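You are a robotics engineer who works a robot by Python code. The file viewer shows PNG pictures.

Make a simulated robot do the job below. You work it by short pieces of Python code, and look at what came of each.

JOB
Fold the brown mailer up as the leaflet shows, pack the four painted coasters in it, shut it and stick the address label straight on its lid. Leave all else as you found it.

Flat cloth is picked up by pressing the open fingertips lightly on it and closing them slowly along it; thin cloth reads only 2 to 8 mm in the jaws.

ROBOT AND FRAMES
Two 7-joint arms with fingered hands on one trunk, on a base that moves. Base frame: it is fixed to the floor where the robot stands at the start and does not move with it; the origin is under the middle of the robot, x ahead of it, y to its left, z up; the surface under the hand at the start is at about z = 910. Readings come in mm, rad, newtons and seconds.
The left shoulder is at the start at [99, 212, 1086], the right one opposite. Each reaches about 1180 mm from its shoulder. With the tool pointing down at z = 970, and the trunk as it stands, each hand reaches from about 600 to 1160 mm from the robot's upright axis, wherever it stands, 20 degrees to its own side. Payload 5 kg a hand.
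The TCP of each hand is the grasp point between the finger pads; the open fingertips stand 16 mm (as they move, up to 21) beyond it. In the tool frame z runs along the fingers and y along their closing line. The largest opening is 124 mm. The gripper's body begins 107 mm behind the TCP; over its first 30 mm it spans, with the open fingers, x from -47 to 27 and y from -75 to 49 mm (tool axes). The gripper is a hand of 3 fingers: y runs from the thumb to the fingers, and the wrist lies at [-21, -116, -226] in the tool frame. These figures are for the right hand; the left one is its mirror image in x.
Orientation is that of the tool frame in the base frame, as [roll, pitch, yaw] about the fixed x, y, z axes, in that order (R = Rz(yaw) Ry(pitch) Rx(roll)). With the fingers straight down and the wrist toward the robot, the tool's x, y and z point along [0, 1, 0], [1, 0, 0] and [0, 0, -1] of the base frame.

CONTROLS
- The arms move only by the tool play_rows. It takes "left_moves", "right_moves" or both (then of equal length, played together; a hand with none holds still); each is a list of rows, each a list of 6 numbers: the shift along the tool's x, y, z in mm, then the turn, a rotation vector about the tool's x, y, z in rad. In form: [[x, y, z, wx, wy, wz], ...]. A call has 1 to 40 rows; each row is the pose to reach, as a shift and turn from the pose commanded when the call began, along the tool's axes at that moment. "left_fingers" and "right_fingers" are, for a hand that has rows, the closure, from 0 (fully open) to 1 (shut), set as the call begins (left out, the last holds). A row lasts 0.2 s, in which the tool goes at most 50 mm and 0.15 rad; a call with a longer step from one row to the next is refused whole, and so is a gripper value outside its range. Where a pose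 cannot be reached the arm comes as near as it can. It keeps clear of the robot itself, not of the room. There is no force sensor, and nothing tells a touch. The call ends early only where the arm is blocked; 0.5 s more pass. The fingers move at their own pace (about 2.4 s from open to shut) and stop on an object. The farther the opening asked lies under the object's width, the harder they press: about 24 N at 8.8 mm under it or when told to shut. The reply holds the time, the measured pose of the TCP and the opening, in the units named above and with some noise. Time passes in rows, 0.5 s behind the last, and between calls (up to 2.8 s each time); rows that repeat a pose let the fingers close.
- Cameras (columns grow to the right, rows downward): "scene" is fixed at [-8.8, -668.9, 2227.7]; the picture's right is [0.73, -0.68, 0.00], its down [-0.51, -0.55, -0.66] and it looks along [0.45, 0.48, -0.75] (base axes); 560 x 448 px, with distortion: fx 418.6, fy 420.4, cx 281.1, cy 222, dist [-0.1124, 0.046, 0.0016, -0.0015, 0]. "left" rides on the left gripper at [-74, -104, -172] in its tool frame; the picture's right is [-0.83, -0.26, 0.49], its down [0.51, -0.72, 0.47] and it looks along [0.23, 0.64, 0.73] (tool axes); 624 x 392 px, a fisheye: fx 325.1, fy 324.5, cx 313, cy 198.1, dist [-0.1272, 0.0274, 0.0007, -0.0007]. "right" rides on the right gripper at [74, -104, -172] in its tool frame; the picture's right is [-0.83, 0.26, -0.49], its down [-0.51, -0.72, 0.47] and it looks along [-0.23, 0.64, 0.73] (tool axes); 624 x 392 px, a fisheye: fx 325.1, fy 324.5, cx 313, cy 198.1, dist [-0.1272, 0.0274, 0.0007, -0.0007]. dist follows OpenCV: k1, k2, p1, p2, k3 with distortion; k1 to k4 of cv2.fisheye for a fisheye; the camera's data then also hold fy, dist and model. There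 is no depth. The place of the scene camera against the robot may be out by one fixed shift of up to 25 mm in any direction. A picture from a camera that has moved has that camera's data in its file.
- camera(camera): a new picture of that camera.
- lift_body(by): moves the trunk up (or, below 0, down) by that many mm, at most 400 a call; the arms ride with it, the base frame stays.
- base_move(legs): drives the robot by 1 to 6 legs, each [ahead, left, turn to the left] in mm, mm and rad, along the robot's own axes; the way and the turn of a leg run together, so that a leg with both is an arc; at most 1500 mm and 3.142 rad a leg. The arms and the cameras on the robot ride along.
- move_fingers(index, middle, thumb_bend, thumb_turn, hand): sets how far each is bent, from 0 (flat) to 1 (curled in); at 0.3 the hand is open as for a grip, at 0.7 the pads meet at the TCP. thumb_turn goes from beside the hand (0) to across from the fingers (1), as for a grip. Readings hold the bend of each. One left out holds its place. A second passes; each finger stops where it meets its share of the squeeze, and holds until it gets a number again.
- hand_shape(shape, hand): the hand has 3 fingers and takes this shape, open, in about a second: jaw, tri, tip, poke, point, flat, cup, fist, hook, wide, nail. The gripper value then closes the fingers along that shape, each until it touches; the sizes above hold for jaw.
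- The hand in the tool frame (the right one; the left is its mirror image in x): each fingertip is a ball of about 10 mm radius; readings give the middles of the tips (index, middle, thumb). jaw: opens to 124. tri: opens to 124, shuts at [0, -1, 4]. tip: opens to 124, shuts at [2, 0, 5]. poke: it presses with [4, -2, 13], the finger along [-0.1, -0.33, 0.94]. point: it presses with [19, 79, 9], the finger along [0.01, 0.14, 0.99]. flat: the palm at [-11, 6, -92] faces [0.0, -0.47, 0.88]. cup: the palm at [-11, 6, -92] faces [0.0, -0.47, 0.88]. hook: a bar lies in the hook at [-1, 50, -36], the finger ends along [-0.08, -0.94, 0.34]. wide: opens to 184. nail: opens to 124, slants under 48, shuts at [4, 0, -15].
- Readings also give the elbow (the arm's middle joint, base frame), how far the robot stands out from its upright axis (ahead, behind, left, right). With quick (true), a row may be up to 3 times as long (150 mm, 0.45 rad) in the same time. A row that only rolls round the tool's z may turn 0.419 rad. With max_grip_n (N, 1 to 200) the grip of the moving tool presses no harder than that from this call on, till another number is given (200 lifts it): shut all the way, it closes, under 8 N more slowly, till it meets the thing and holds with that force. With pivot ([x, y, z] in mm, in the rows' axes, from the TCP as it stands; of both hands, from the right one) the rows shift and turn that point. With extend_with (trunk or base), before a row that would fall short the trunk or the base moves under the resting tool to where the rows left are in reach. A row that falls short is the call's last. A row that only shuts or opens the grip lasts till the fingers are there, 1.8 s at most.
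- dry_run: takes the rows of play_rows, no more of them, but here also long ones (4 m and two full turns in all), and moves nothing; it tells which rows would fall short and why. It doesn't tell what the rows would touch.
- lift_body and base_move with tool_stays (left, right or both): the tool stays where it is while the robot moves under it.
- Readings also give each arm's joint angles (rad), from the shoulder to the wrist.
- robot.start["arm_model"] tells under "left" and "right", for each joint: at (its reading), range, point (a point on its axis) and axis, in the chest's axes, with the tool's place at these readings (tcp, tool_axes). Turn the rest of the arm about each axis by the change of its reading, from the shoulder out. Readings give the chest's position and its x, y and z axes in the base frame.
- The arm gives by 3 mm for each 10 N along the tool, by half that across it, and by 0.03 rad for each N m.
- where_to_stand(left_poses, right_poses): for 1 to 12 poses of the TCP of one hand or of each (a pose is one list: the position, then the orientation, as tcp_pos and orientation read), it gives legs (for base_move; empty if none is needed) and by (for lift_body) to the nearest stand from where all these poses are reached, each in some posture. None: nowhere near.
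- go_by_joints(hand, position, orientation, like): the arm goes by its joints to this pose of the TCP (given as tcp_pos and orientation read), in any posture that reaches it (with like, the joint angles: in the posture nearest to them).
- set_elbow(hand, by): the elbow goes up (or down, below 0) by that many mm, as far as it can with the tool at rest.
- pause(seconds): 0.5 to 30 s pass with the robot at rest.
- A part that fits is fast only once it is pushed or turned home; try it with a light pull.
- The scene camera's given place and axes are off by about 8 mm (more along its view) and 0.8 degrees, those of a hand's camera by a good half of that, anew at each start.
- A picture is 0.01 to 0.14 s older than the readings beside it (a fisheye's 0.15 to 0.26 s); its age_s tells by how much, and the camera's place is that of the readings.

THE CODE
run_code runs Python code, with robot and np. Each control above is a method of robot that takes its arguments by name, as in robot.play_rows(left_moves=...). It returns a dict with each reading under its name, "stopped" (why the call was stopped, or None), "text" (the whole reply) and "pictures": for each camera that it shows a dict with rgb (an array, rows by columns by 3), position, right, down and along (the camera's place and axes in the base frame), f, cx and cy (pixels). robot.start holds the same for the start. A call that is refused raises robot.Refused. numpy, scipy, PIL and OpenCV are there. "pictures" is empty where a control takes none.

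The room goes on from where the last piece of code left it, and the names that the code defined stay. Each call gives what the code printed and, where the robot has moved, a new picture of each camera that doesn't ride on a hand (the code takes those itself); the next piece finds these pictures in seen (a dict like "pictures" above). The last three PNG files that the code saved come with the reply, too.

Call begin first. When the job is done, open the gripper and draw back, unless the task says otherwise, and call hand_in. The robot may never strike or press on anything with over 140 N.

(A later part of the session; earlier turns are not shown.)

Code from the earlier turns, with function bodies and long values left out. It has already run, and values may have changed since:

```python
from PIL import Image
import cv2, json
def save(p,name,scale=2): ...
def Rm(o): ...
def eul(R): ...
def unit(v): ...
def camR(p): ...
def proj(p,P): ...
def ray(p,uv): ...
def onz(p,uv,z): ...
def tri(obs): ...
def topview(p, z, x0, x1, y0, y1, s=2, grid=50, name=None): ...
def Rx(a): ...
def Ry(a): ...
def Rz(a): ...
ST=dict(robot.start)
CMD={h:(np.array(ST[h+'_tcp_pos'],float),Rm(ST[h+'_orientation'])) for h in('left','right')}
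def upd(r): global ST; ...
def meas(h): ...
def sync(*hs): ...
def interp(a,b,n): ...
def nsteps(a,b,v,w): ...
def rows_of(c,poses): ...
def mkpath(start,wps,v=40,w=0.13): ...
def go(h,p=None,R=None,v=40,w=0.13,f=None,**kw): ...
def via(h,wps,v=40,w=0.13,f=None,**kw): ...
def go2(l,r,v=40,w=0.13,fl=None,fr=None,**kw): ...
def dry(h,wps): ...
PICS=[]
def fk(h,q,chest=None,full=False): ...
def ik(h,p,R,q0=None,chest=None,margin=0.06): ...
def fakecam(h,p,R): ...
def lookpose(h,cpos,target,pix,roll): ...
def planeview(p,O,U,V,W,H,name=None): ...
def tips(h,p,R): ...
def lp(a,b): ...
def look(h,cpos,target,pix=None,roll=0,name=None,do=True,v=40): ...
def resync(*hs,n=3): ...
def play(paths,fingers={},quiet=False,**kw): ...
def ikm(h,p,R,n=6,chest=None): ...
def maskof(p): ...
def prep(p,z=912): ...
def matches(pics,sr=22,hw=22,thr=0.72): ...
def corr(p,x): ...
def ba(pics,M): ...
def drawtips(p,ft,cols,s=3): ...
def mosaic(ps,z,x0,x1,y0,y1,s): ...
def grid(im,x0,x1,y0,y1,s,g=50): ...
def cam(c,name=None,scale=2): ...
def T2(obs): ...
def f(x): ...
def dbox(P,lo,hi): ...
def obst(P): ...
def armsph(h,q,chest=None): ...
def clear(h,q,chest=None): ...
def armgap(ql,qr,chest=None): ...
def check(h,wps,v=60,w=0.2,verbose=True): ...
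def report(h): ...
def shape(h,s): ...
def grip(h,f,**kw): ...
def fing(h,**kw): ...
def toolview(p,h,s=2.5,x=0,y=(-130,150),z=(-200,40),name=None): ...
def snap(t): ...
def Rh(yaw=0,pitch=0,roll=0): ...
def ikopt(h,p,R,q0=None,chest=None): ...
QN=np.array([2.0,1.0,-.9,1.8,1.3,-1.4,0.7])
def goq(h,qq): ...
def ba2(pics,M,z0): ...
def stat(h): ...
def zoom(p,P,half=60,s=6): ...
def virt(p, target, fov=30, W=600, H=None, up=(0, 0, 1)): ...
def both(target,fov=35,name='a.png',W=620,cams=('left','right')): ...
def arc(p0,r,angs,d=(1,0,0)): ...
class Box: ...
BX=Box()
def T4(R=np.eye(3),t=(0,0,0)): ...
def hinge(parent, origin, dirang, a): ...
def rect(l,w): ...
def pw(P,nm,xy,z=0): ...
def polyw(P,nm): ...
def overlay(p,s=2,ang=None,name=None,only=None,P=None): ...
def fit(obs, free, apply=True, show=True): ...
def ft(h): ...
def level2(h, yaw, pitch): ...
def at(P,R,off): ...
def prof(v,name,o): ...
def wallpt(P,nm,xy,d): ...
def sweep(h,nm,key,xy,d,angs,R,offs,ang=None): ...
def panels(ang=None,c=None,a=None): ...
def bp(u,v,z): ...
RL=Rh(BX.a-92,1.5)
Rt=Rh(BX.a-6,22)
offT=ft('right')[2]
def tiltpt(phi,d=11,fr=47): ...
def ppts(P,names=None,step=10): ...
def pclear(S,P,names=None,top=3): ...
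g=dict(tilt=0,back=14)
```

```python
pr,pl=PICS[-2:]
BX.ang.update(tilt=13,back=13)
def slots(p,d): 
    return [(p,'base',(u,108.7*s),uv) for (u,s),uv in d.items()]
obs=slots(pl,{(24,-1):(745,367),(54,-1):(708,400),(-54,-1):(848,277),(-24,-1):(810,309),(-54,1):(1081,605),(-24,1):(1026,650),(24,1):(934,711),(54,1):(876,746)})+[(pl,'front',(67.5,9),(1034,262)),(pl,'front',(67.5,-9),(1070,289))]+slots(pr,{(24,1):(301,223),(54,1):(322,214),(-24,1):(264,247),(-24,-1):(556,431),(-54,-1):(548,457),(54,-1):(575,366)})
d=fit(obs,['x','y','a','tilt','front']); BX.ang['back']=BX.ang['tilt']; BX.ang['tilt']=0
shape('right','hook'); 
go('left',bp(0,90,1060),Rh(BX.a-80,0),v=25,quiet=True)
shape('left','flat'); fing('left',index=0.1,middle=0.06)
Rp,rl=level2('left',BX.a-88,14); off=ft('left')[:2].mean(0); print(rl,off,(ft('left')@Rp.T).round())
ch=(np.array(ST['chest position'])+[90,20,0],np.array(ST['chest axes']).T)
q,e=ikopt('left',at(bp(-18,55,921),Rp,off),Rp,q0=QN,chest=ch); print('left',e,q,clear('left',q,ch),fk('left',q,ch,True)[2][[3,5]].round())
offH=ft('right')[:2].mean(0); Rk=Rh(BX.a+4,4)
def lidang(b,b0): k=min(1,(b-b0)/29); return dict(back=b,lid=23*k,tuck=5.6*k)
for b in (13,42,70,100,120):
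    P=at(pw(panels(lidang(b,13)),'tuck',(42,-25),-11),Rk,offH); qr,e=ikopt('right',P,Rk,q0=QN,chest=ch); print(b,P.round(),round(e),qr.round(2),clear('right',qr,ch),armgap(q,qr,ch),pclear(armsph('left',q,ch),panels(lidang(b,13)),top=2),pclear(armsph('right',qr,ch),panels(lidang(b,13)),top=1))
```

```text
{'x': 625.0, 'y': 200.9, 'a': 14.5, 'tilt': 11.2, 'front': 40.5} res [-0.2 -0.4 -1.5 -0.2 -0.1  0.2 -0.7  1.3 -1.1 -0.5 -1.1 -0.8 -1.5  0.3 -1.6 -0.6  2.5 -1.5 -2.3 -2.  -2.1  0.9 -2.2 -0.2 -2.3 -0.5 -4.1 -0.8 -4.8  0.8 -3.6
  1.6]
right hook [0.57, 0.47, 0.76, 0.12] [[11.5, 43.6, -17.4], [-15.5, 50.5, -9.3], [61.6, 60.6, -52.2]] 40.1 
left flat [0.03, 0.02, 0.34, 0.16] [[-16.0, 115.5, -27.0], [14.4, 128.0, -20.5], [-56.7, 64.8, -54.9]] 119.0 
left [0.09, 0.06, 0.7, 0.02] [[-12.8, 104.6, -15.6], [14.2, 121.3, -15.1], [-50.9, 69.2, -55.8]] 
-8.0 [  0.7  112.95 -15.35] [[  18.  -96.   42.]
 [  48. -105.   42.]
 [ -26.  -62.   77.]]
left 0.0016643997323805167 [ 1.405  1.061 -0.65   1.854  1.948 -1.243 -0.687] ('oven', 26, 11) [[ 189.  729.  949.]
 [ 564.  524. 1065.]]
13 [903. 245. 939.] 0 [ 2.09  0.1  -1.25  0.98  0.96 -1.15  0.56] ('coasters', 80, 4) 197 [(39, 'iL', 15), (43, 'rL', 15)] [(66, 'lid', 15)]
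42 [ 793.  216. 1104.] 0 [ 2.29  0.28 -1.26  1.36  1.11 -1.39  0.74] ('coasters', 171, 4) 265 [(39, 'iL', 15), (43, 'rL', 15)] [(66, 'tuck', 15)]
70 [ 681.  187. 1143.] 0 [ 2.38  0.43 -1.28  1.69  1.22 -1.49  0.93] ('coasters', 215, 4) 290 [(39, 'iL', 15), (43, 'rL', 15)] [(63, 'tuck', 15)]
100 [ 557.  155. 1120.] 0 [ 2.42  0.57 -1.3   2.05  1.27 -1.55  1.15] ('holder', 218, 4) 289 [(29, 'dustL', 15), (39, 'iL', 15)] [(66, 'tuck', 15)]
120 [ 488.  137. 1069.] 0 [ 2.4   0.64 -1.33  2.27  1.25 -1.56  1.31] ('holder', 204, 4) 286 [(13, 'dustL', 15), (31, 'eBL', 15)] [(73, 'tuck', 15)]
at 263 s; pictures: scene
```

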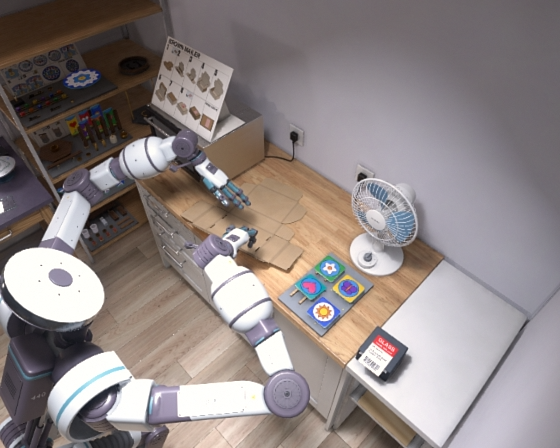

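```python
r=upd(robot.base_move(legs=[[90,20,0]],tool_stays='both')); print(r['stopped'],ST['robot x, y, heading']); resync()
Rp,rl=level2('left',BX.a-80,13); off=ft('left')[:2].mean(0)
wp=[(at(bp(-14,50,985),Rp,off),Rp),(at(bp(-14,50,945),Rp,off),Rp)]
if check('left',wp+[(at(bp(-14,50,918),Rp,off),Rp)]):
    via('left',wp,v=20); go('left',at(bp(-14,50,917),Rp,off),v=3); print(stat('left'))
overlay(cam('right'),name='b.png'); 
```

```text
None [-112.4, 109.0, 0.006]
left [0.403 0.613 0.141]
right [0.047 0.    0.047]
check left ik err 0.0 worst ('counter', 40, 15) q [ 1.81  1.23 -1.2   1.94  2.04 -0.93 -0.61] arm gap 339
left: pos [551.7 342.8 907.2] err [-0.6  1.   2.1] rerr [ 0.2 -0.2 -0.3] w 51.6 clear ('oven', 57, 11)
left: pos [553.  341.6 878.6] err [ 0.7 -0.2  1.5] rerr [-0.4 -0.7 -0.4] w 51.5 clear ('counter', 41, 15)
cmd [552.3 341.8 877.1] err [ 0.7 -0.2  1.5] tips [[584.2, 244.6, 926.1], [617.3, 242.3, 919.6], [534.9, 276.0, 955.2]] ft [[-13.8, 109.7, -20.6], [16.6, 123.3, -14.5], [-50.9, 69.2, -55.8]] rerr [-0.4 -0.7 -0.4]
at 271 s; pictures: scene, b.png
```

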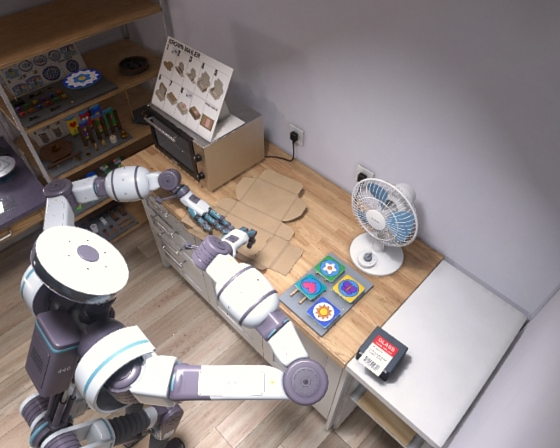

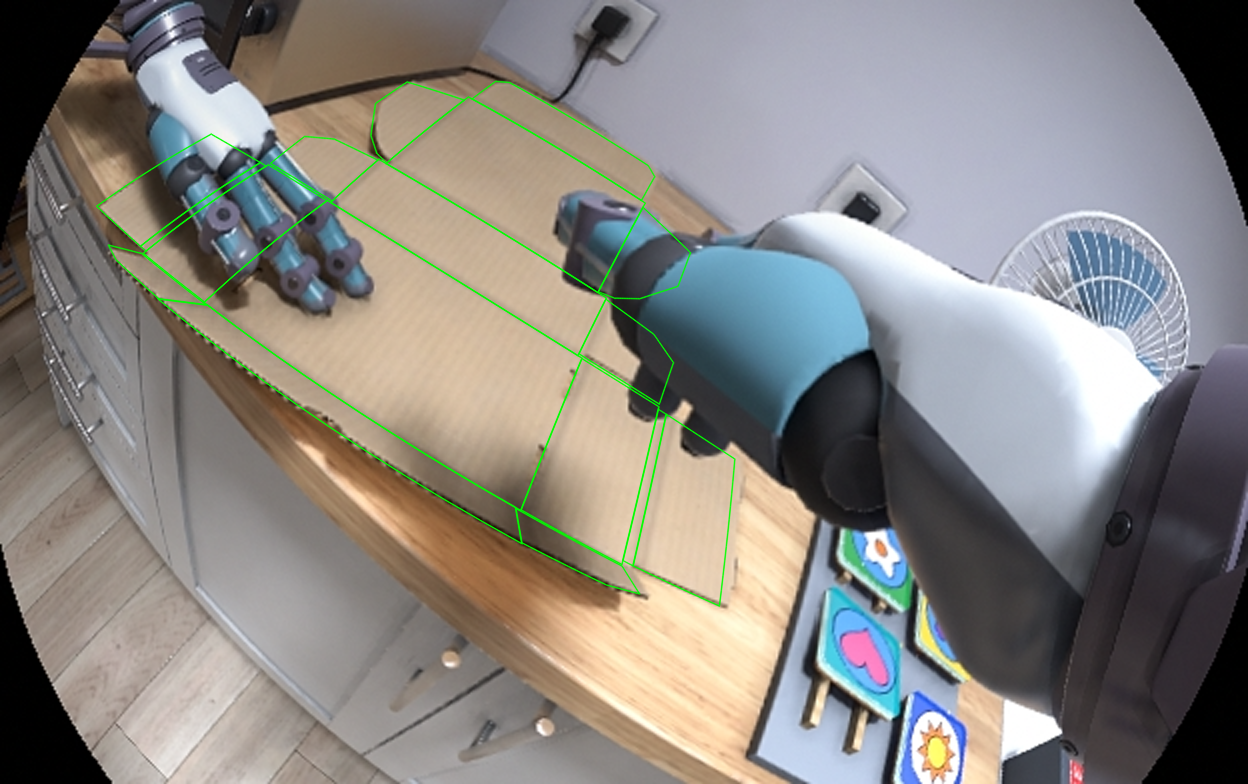

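```python
go('left',at(bp(-14,50,913),Rp,off),v=3,quiet=True); print(stat('left'))
offH=ft('right')[:2].mean(0); print(ft('right'))
b0=10.5; BX.ang['back']=b0
e0=pw(panels(),'tuck',(92,-25),-18); print(e0)
wp=[(at((680,130,1060),Rk,offH),Rk),(at(e0+[0,0,70],Rk,offH),Rk),(at(e0,Rk,offH),Rk)]
if check('right',wp): via('right',wp,v=25)
overlay(cam('right'),name='b.png'); 
```

```text
cmd [552.3 341.8 873.1] err [0.7 0.5 4.9] tips [[582.0, 248.0, 921.9], [615.3, 245.1, 921.6], [534.8, 277.6, 955.3]] ft [[-14.5, 105.8, -16.3], [15.0, 121.5, -15.8], [-50.9, 69.2, -55.8]] rerr [-1.1 -1.  -0.1]
[[ 12.6  42.  -19.6]
 [-14.2  47.2 -11.6]
 [ 62.2  59.6 -52. ]]
[995.469 270.782 948.701]
check right ik err 0.0 worst ('counter', 101, 15) q [ 2.16 -0.06 -1.33  0.59  1.11 -1.01  0.37] arm gap 238
right: pos [950.2 260.  931.3] err [-3.8  2.2  1.3] rerr [-0.1 -0.1  0.2] w 39.9 clear ('counter', 103, 15)
at 278 s; pictures: scene, b.png
```

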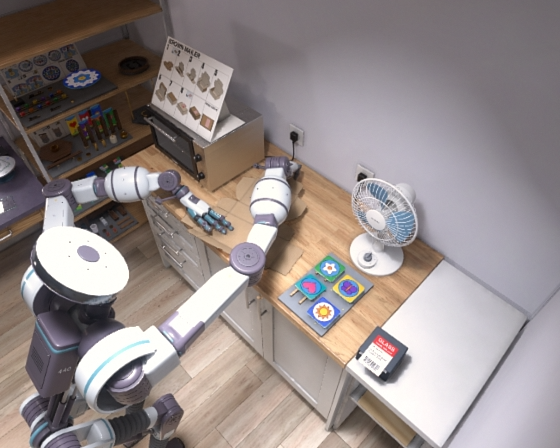

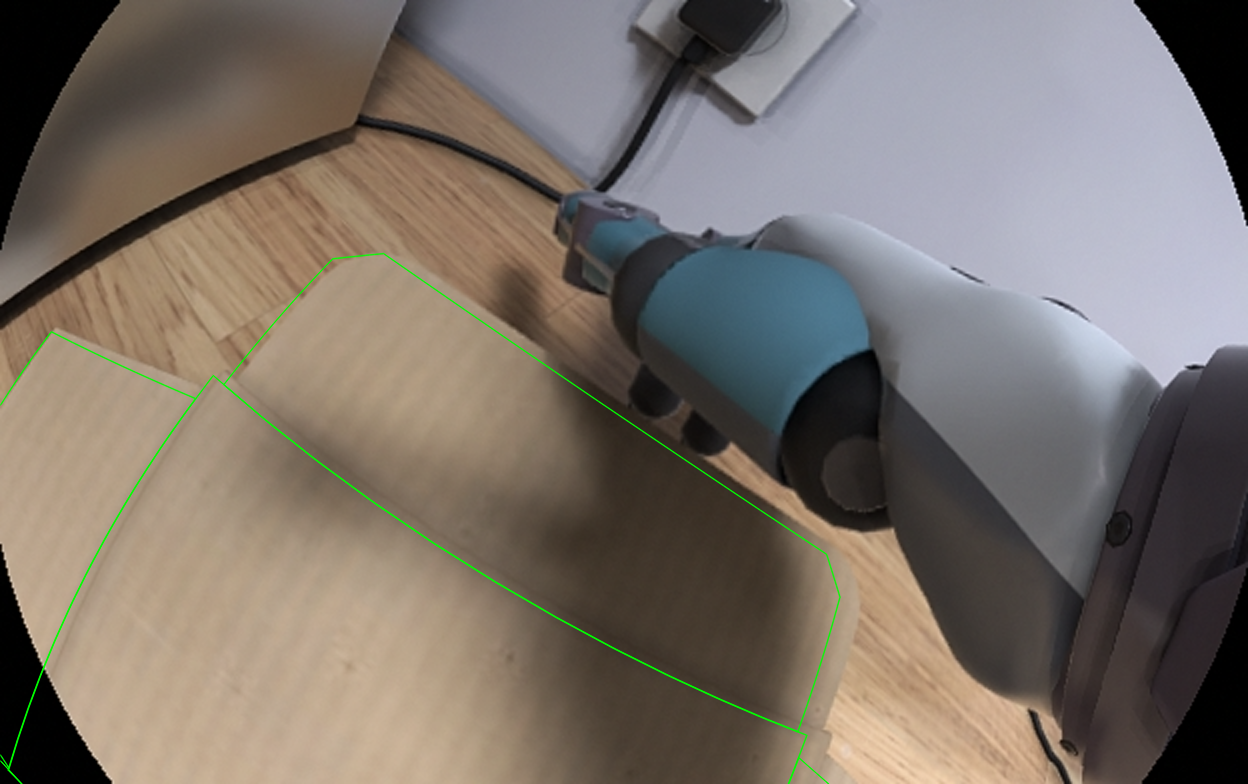

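```python
def hookpose(b,d=11,r=45): return (at(pw(panels(lidang(b,b0)),'tuck',(r,-25),-d),Rk,offH),Rk)
via('right',[hookpose(b0,17)],v=8,quiet=True)
play({'right':[hookpose(b) for b in np.r_[np.arange(b0,40,1.5),np.arange(40,71,2.5)]]}); print(stat('left'))
overlay(cam('right'),name='b.png',ang=lidang(70,b0)); overlay(cam('left'),name='a.png',ang=lidang(70,b0)); 
```

```text
right: pos [ 677.9  188.6 1149.6] err [-2.6  1.5  3.4] rerr [-0.2 -0.   0. ] w 40.1 clear ('coasters', 230, 4)
cmd [552.3 341.8 873.1] err [0.8 0.3 3.5] tips [[584.7, 246.3, 923.2], [616.0, 244.9, 919.6], [534.9, 277.9, 954.3]] ft [[-13.1, 108.9, -17.9], [15.6, 121.6, -14.7], [-50.9, 69.2, -55.8]] rerr [-1.5 -1.  -0.1]
at 288 s; pictures: scene, b.png, a.png
```

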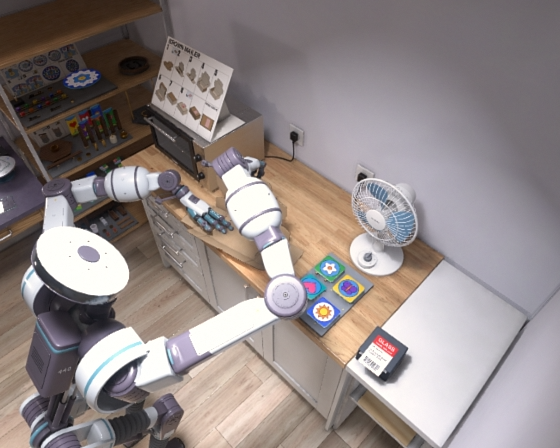

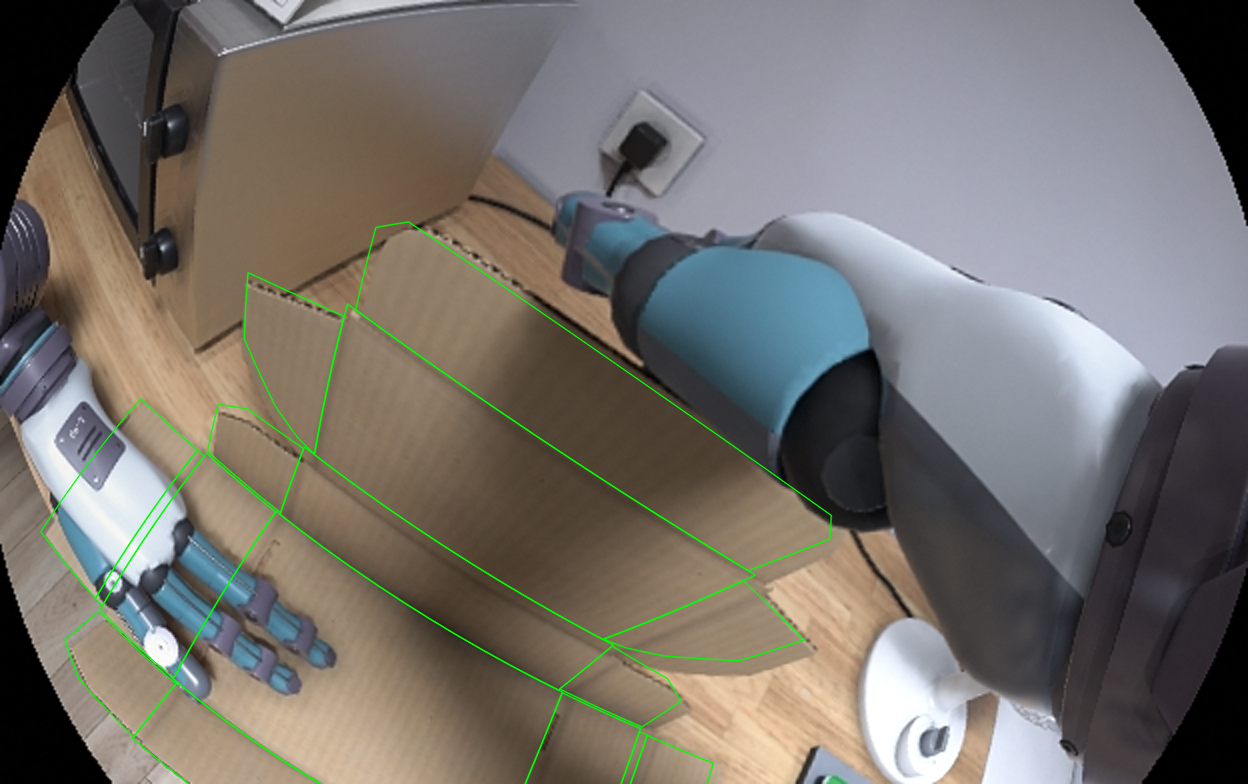

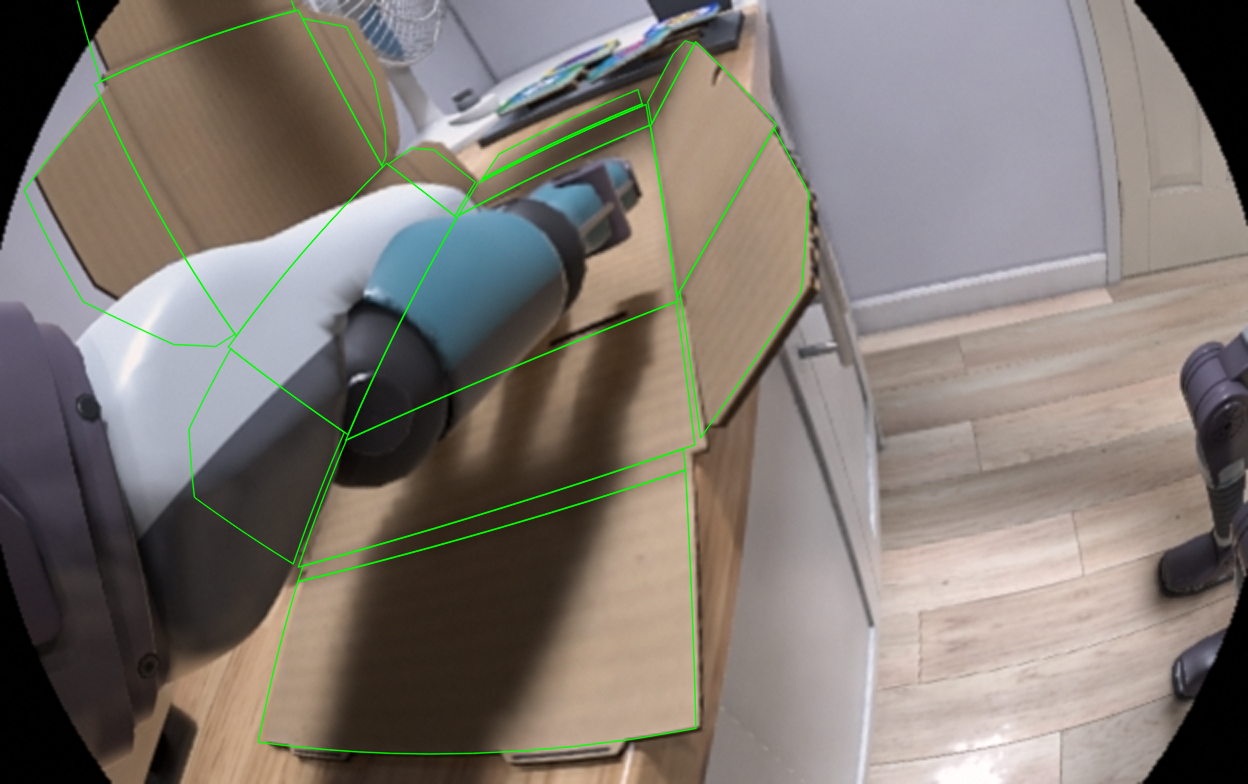

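```python
pr,pl=PICS[-2:]
BX.ang.update(lidang(70,b0))
obs=[(pr,'back',(67.5,112),(300,455)),(pr,'back',(67.5,-112),(620,657)),(pr,'dustL',(60,-117),(248,280)),(pr,'dustR',(60,117),(815,649)),(pr,'tuck',(64,88),(415,228)),(pl,'dustL',(60,-117),(37,180)),(pl,'dustL',(60,-63),(100,287)),(pl,'lid',(144.5,104),(107,78))]
d=fit(obs,['back','lid','tuck'],apply=False)
def lidang(b,b0): return dict(back=b,lid=d['lid'],tuck=d['tuck'])
wp=[hookpose(b) for b in np.arange(d['back'],111,2.5)]
if check('right',wp[::4]): play({'right':wp})
print(stat('left'))
overlay(cam('right'),name='b.png',ang=lidang(110,b0)); overlay(cam('left'),name='a.png',ang=lidang(110,b0)); 
```

```text
{'back': 75.8, 'lid': 16.9, 'tuck': 1.7} res [-0.8 -1.3 -4.3 -2.3 -4.  -1.9 -5.1 -0.6 -3.1 -5.4 -5.3 -1.8 -7.3  1.1 -4.1 -3. ]
check right ik err 0.0 worst ('holder', 217, 4) q [ 2.42  0.57 -1.28  2.05  1.28 -1.56  1.15] arm gap 286
right: pos [ 531.6  150.  1111.6] err [-1.7  0.9  0.1] rerr [-0.  -0.1  0. ] w 40.1 clear ('holder', 213, 4)
cmd [552.3 341.8 873.1] err [0.8 0.1 3.4] tips [[584.0, 248.5, 919.9], [615.2, 244.5, 919.5], [535.0, 277.8, 954.3]] ft [[-12.4, 105.7, -15.4], [14.8, 121.5, -14.5], [-50.9, 69.2, -55.8]] rerr [-1.6 -0.9 -0.2]
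at 291 s; pictures: scene, b.png, a.png
```

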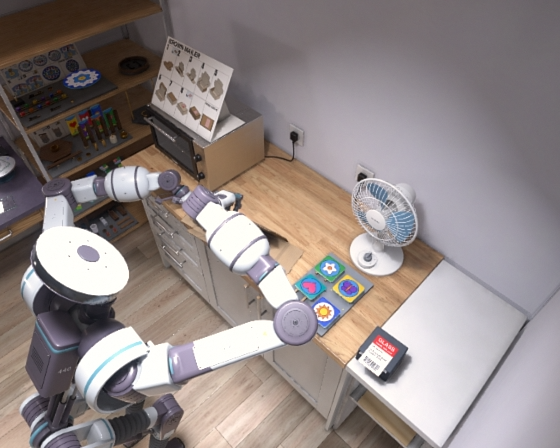

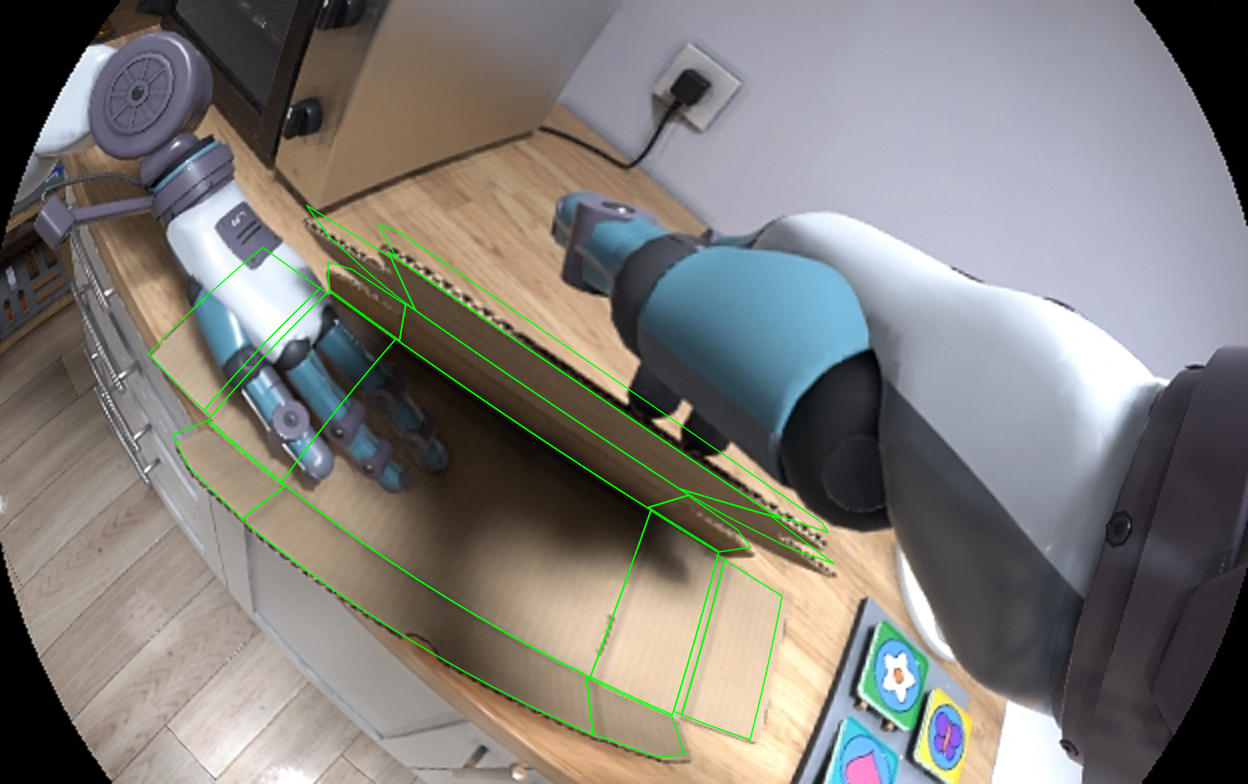

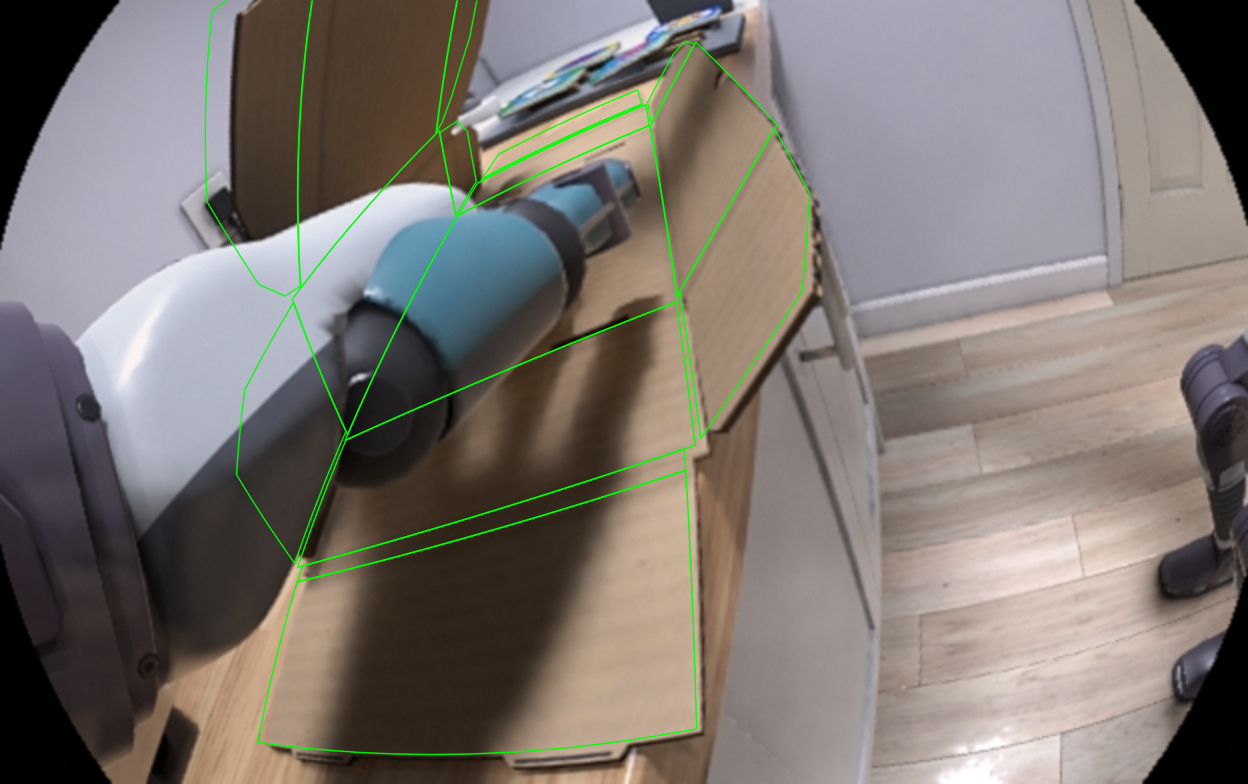

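```python
play({'right':[hookpose(b) for b in (112,114,116,118,119,119,119)]},quiet=True)
pk=cam('left'); pk2=cam('right')
play({'right':[hookpose(b) for b in np.arange(116,72,-3)]},quiet=True)
upd(robot.pause(seconds=1))
g=dict(back=90,lid=0,tuck=0)
overlay(cam('right'),name='b.png',ang=g); overlay(cam('left'),name='a.png',ang=g); 
```

```text
at 298 s; pictures: scene, b.png, a.png
```

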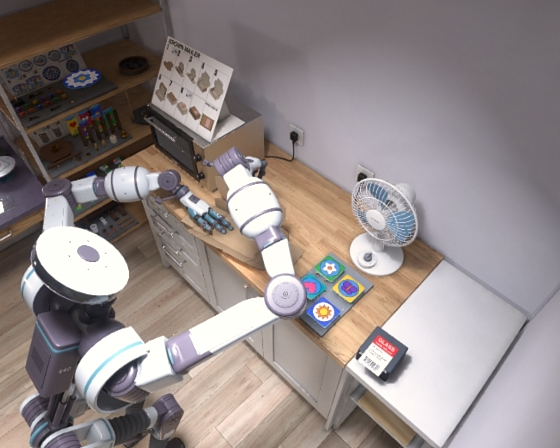

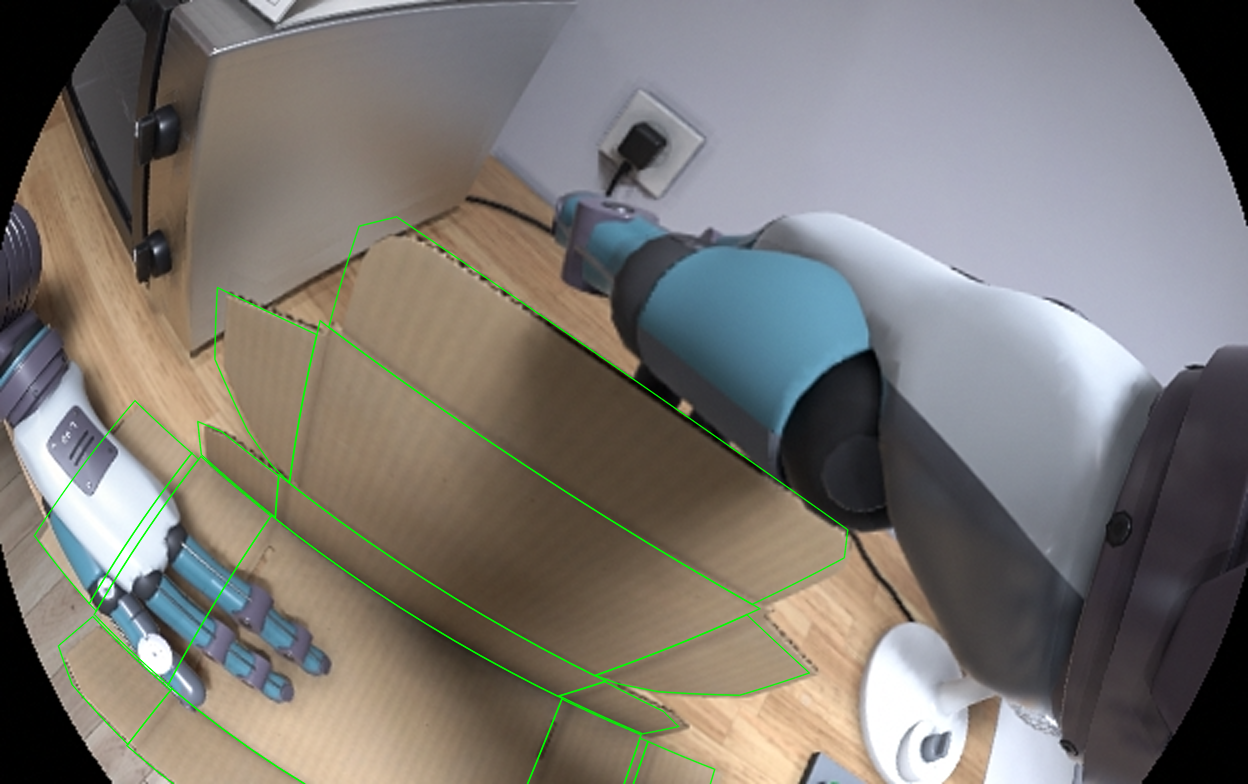

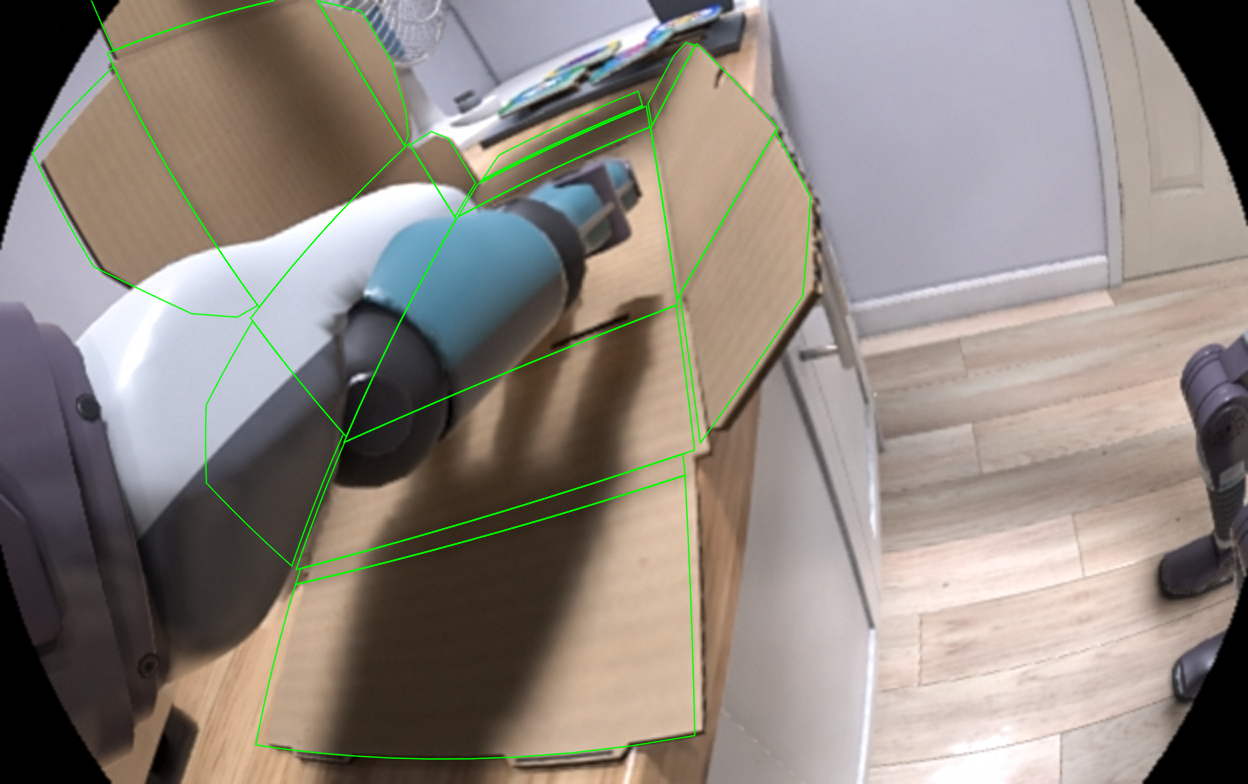

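```python
play({'right':[hookpose(b) for b in np.arange(72,59,-3)]},quiet=True)
p1=cam('left'); upd(robot.pause(seconds=20)); p2=cam('left')
a=overlay(p1,ang=g)[:400,:620]; b=overlay(p2,ang=g)[:400,:620]
Image.fromarray(np.hstack([a,b])).save('a.png')
```

```text
at 320 s; pictures: scene, a.png
```

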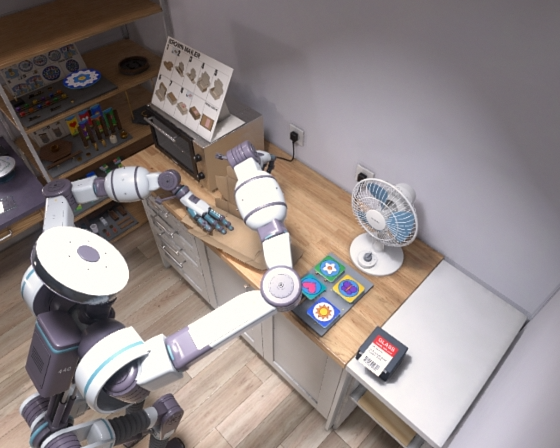

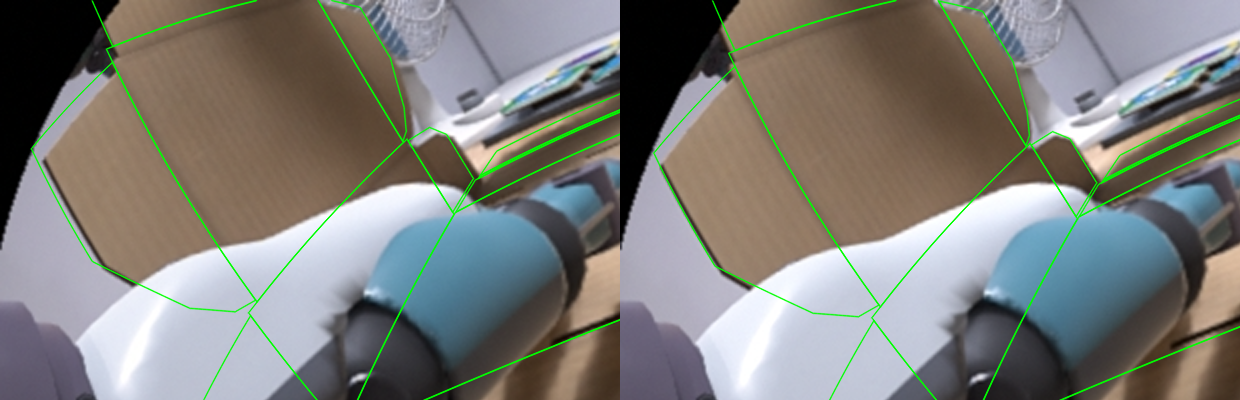

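```python
BX.ang.update(back=89.5,lid=0,tuck=0)
cur=CMD['right'][0]
wp=[(cur+[0,0,80],Rk),((560,60,1240),Rh(15,15)),((450,0,1120),Rh(20,30))]
if check('right',wp): via('right',wp,v=30)
go('left',at(bp(-14,50,960),Rp,off),v=8,quiet=True)
wp=[(bp(-25,110,1030),Rh(BX.a-75,3))]
if check('left',wp): via('left',wp,v=20)
shape('left','jaw'); grip('left',0.6); shape('right','jaw'); grip('right',1.0)
RL=Rh(BX.a-75,1)
q,e=ik('left',bp(2,12,925),RL); print(clear('left',q),pclear(armsph('left',q),panels()))
overlay(cam('right'),name='b.png'); overlay(cam('left'),name='a.png'); 
```

```text
check right ik err 41.3 worst ('counter', 128, 4) q [ 1.76  0.74 -0.46  2.49  1.   -1.76  0.86] arm gap 440
check left ik err 0.0 worst ('oven', 65, 11) q [ 2.11  1.07 -1.16  1.97  1.78 -1.21 -0.15] arm gap 112
left: pos [ 572.8  297.8 1029.1] err [-0.5 -3.4 -0.9] rerr [-0.3  0.2 -0.1] w 51.5 clear ('oven', 106, 12)
left jaw [0.3, 0.29, 0.33, 0.91] [[-8.6, 72.3, 2.8], [14.4, 73.1, 4.6], [-12.9, -64.4, 5.1]] 117.3 
left grip 0.6 [0.54, 0.54, 0.54, 1.0] [[-8.4, 34.2, 5.6], [15.5, 35.0, 5.2], [0.1, -35.2, 3.7]] 49.6
right jaw [0.32, 0.3, 0.33, 0.93] [[7.8, 68.2, 5.2], [-16.1, 71.0, 4.7], [8.5, -66.0, 3.7]] 117.9 
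right grip 1.0 [0.71, 0.72, 0.7, 1.0] [[10.1, 4.2, 4.7], [-14.9, 2.2, 3.2], [0.1, -6.4, 2.0]] 0.0
('oven', 77, 9) [(30, 'dustL', 12), (30, 'lid', 12), (33, 'tuck', 12)]
at 334 s; pictures: scene, b.png, a.png
```

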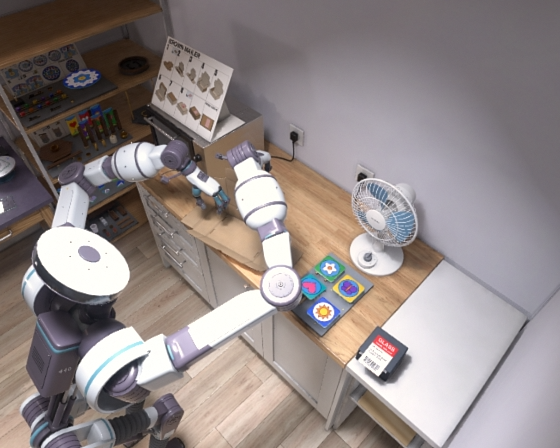

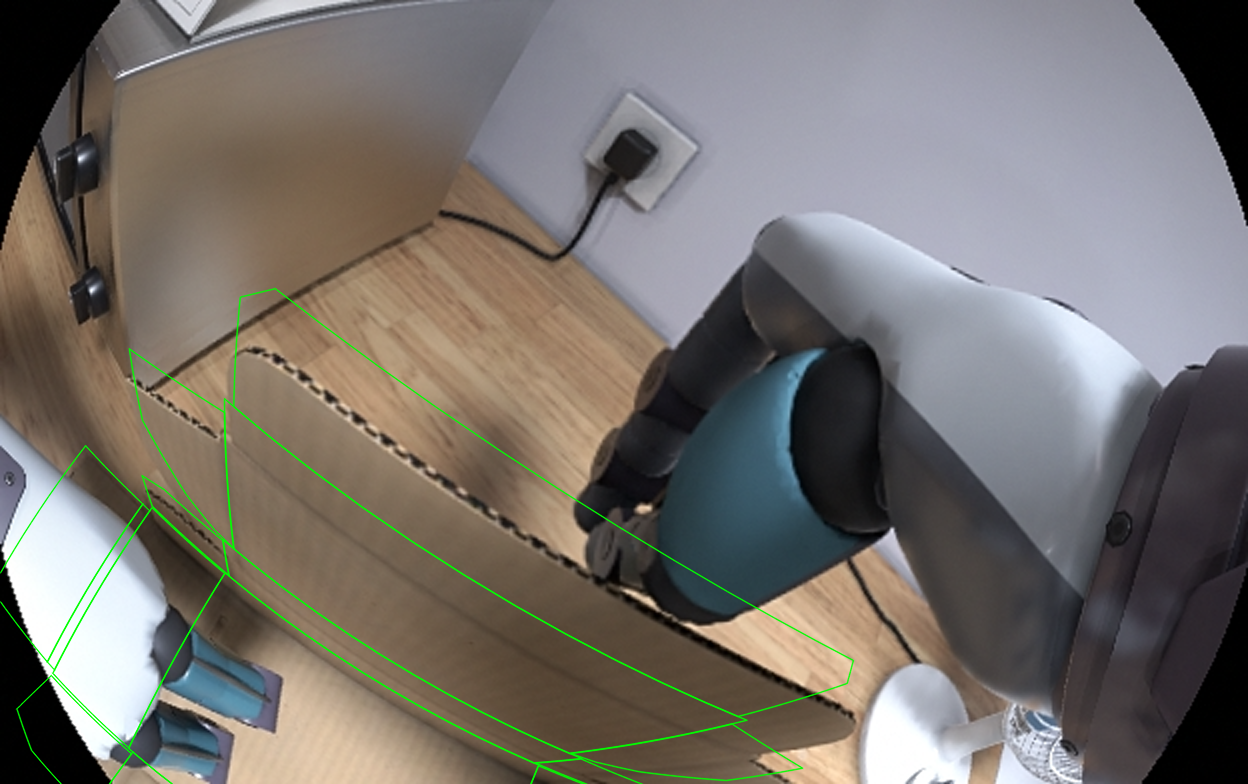

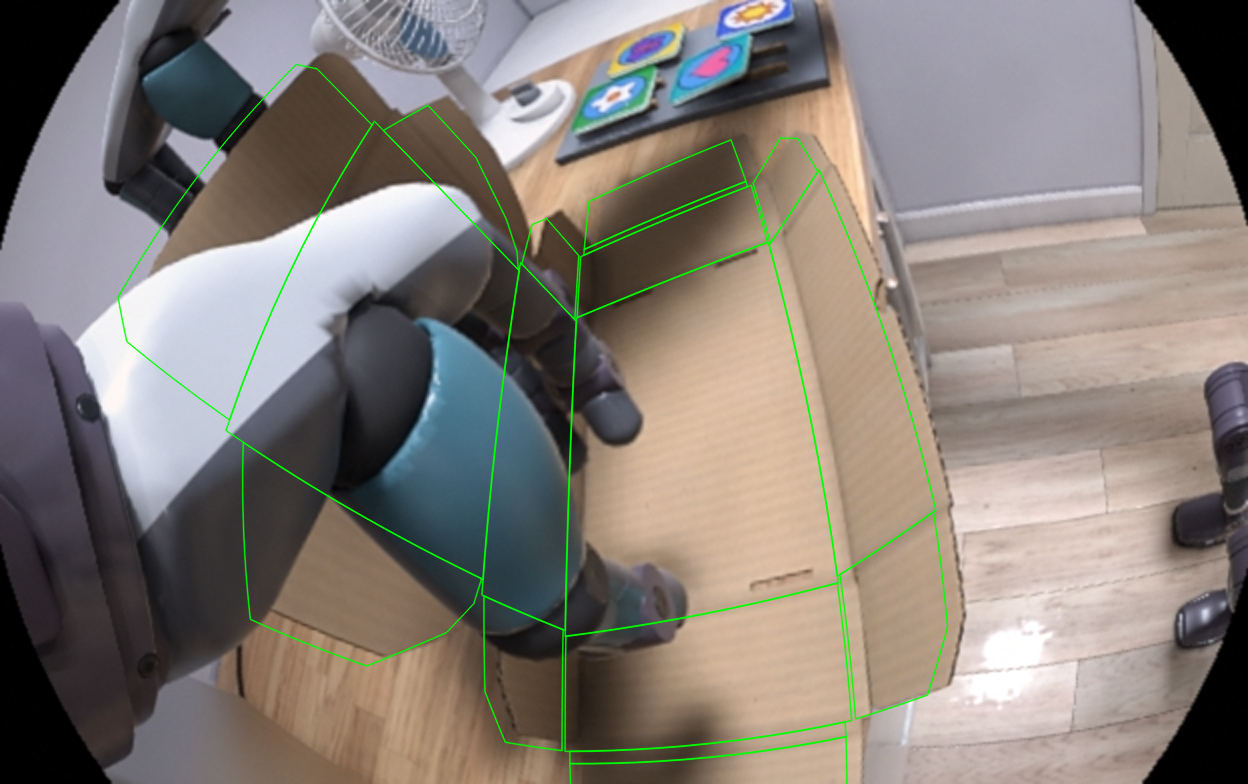

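```python
def mv(h,wps,v=30,w=0.12,minclear=10,**kw):
    wps=[(CMD[h][0] if p is None else np.array(p,float),R) for p,R in wps]
    q=np.array(ST[h+'_joint angles']); worst=('',999,0); emax=0
    for p,R in mkpath(CMD[h],wps,50,0.2):
        q,e=ik(h,p,R,q,margin=0.02); c=clear(h,q); emax=max(emax,e)
        if c[1]<worst[1]: worst=c
    if emax>1 or worst[1]<minclear: raise RuntimeError(f'check failed {h} ik {emax:.1f} {worst} q {q.round(2)}')
    if not via(h,wps,v=v,w=w,**kw): raise RuntimeError('move stopped')
cur=CMD['right'][0]
mv('right',[(cur+[15,0,90],Rk),((560,40,1240),Rh(15,10)),((520,-20,1130),Rh(25,15))])
r=upd(robot.base_move(legs=[[-130,0,0]],tool_stays='both')); print(r['stopped'],ST['robot x, y, heading']); resync()
mv('left',[(bp(-15,30,1000),RL)])
overlay(cam('right'),name='b.png'); overlay(cam('left'),name='a.png'); 
```

```text
right: pos [ 517.7  -19.7 1130.2] err [-2.3  0.3  0.2] rerr [ 0.1 -0.4 -0.1] w 0.0 clear ('holder', 261, 5)
None [-235.7, 105.1, 0.002]
left [0.047 0.047 0.082]
right [0.    0.047 0.047]
left: pos [ 602.6  224.4 1002.2] err [-0.4 -1.8  2.2] rerr [-0.   0.3  0. ] w 49.6 clear ('oven', 118, 9)
at 344 s; pictures: scene, b.png, a.png
```

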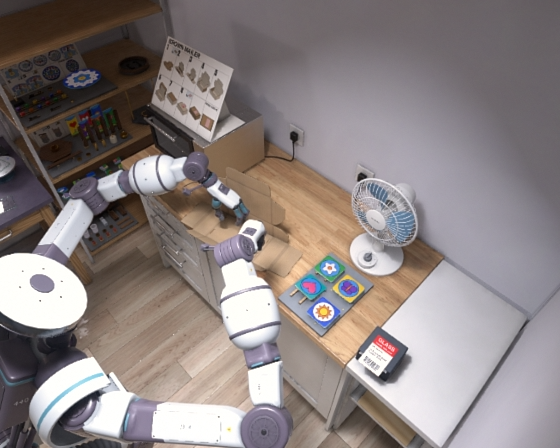

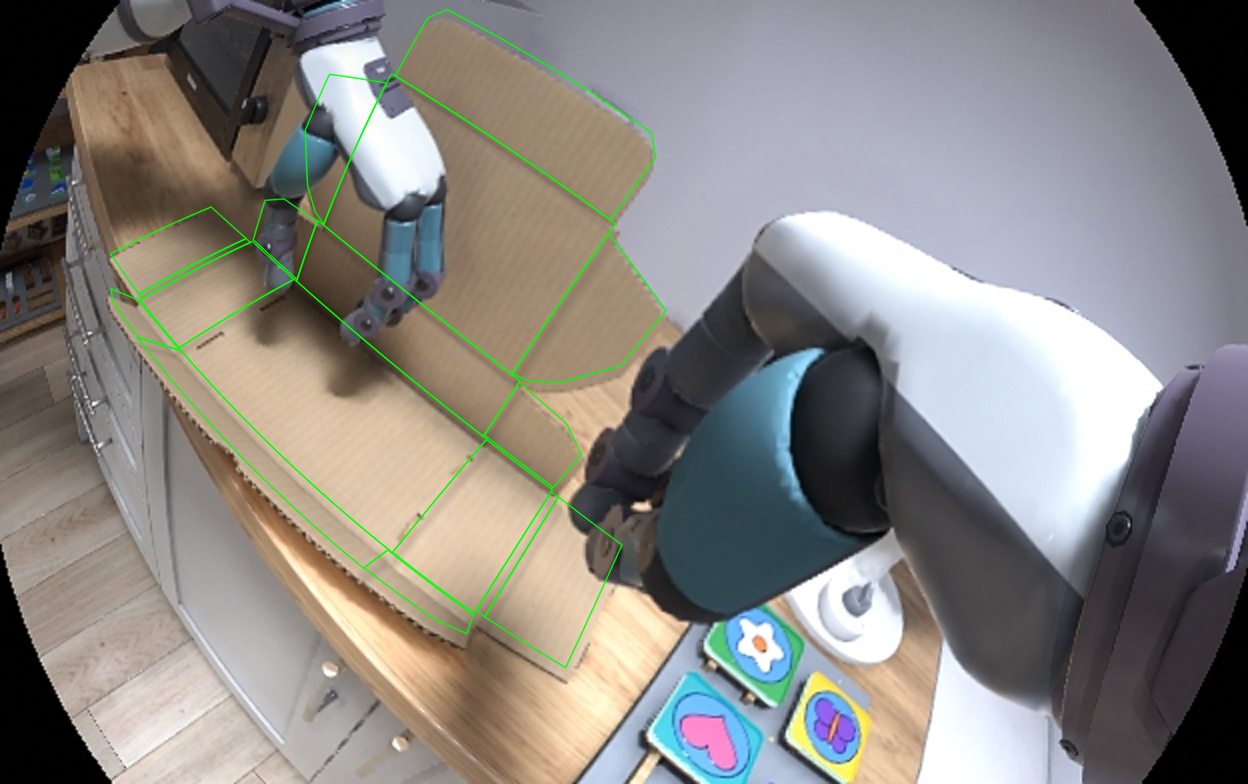

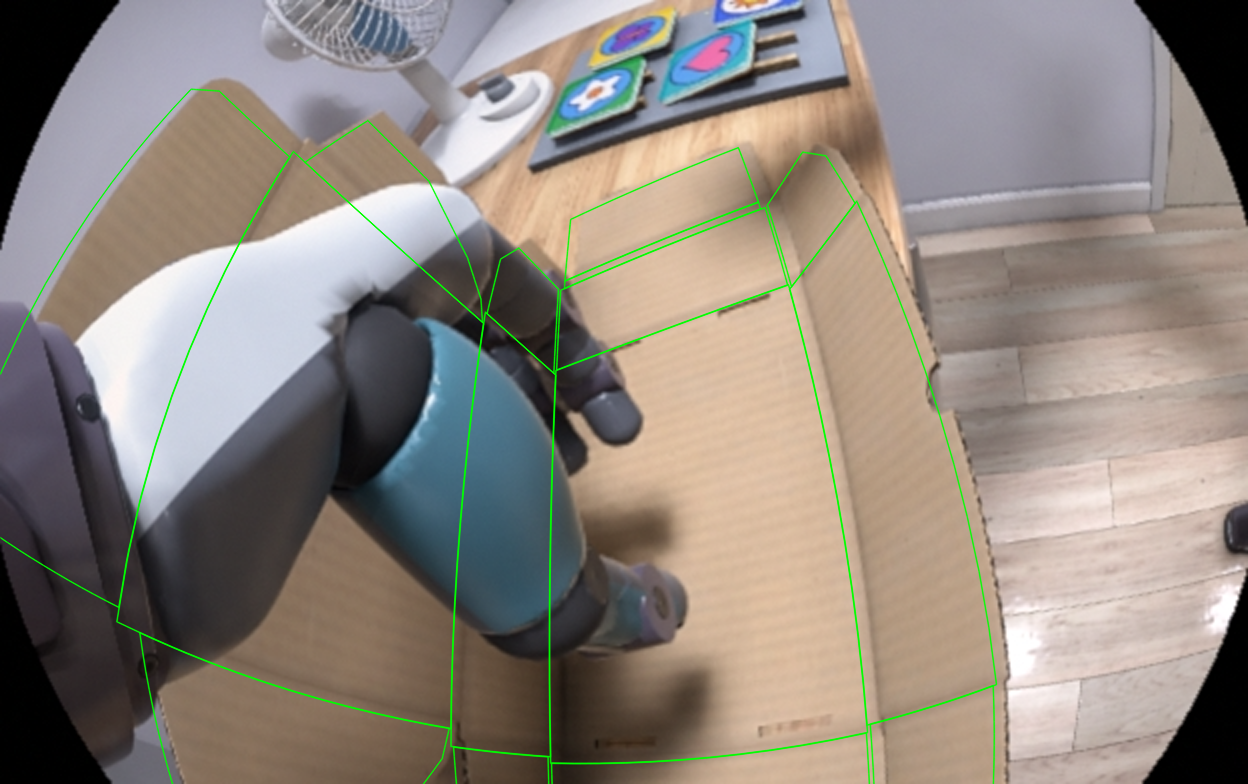

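```python
pr,pl=PICS[-2:]
obs=slots(pl,{(24,-1):(641,343),(-54,-1):(769,296),(-24,-1):(718,314),(-54,1):(831,720),(-24,1):(759,731),(24,1):(656,741),(54,1):(596,744)})+[(pl,'front',(67.5,9),(936,364)),(pl,'front',(67.5,-9),(951,410))]+slots(pr,{(-54,1):(197,348),(-24,1):(224,334),(24,1):(261,309),(-24,-1):(420,514),(-54,-1):(398,538),(54,-1):(472,456)})+[(pr,'dustR',(60,117),(668,316)),(pr,'lid',(0,-104),(518,382)),(pl,'dustR',(60,117),(384,113))]
d=fit(obs,['x','y','a','front','back'])
RL=Rh(BX.a-75,1); mv('left',[(bp(2,12,938),RL)],v=15,quiet=True); go('left',bp(2,12,920.5),v=3,quiet=True); print(stat('left'))
Rq=Rh(BX.a+3,62); offJ=np.array([-3,4,4.5])
def fpose(a,d=12,r=57): return (at(pw(panels({'front':a}),'front',(r,0),-d),Rq,offJ),Rq)
for a in (38,90,122):
    q,e=ikopt('right',*fpose(a)); print(a,round(e),q.round(2),clear('right',q),armgap(ST['left_joint angles'],q),fk('right',q,full=True)[2][3].round())
```

```text
{'x': 619.4, 'y': 196.1, 'a': 13.8, 'front': 41.5, 'back': 89.0} res [-0.3 -0.3 -0.   0.6  0.1  0.4 -0.5 -0.7  0.1 -0.5 -1.1 -0.4 -0.6 -0.8  0.8 -0.4 -0.2 -3.6  0.  -0.8 -0.9 -1.6 -0.3 -0.5 -1.3 -0.9 -1.1 -0.3 -2.1 -0.7  0.
  0.8 -3.2 -0.1 -2.6 -1.8]
cmd [618.5 208.3 920.5] err [-2.8 -1.2  9.2] tips [[624.9, 173.1, 924.4], [646.2, 183.9, 924.8], [598.8, 237.9, 925.7]] ft [[-8.4, 34.2, 5.6], [15.5, 35.0, 5.2], [0.1, -35.2, 3.7]] rerr [0.4 0.3 0.2]
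38 0 [ 1.13  0.45 -0.86  2.24 -0.55 -0.94  1.01] ('counter', 102, 15) 161 [  95. -284.  732.]
90 0 [ 1.25  0.43 -0.87  2.17 -0.47 -0.96  1.01] ('counter', 88, 15) 117 [ 139. -275.  760.]
122 0 [ 1.28  0.41 -0.87  2.09 -0.46 -0.92  1.03] ('counter', 67, 15) 101 [ 154. -266.  768.]
at 347 s; pictures: scene
```

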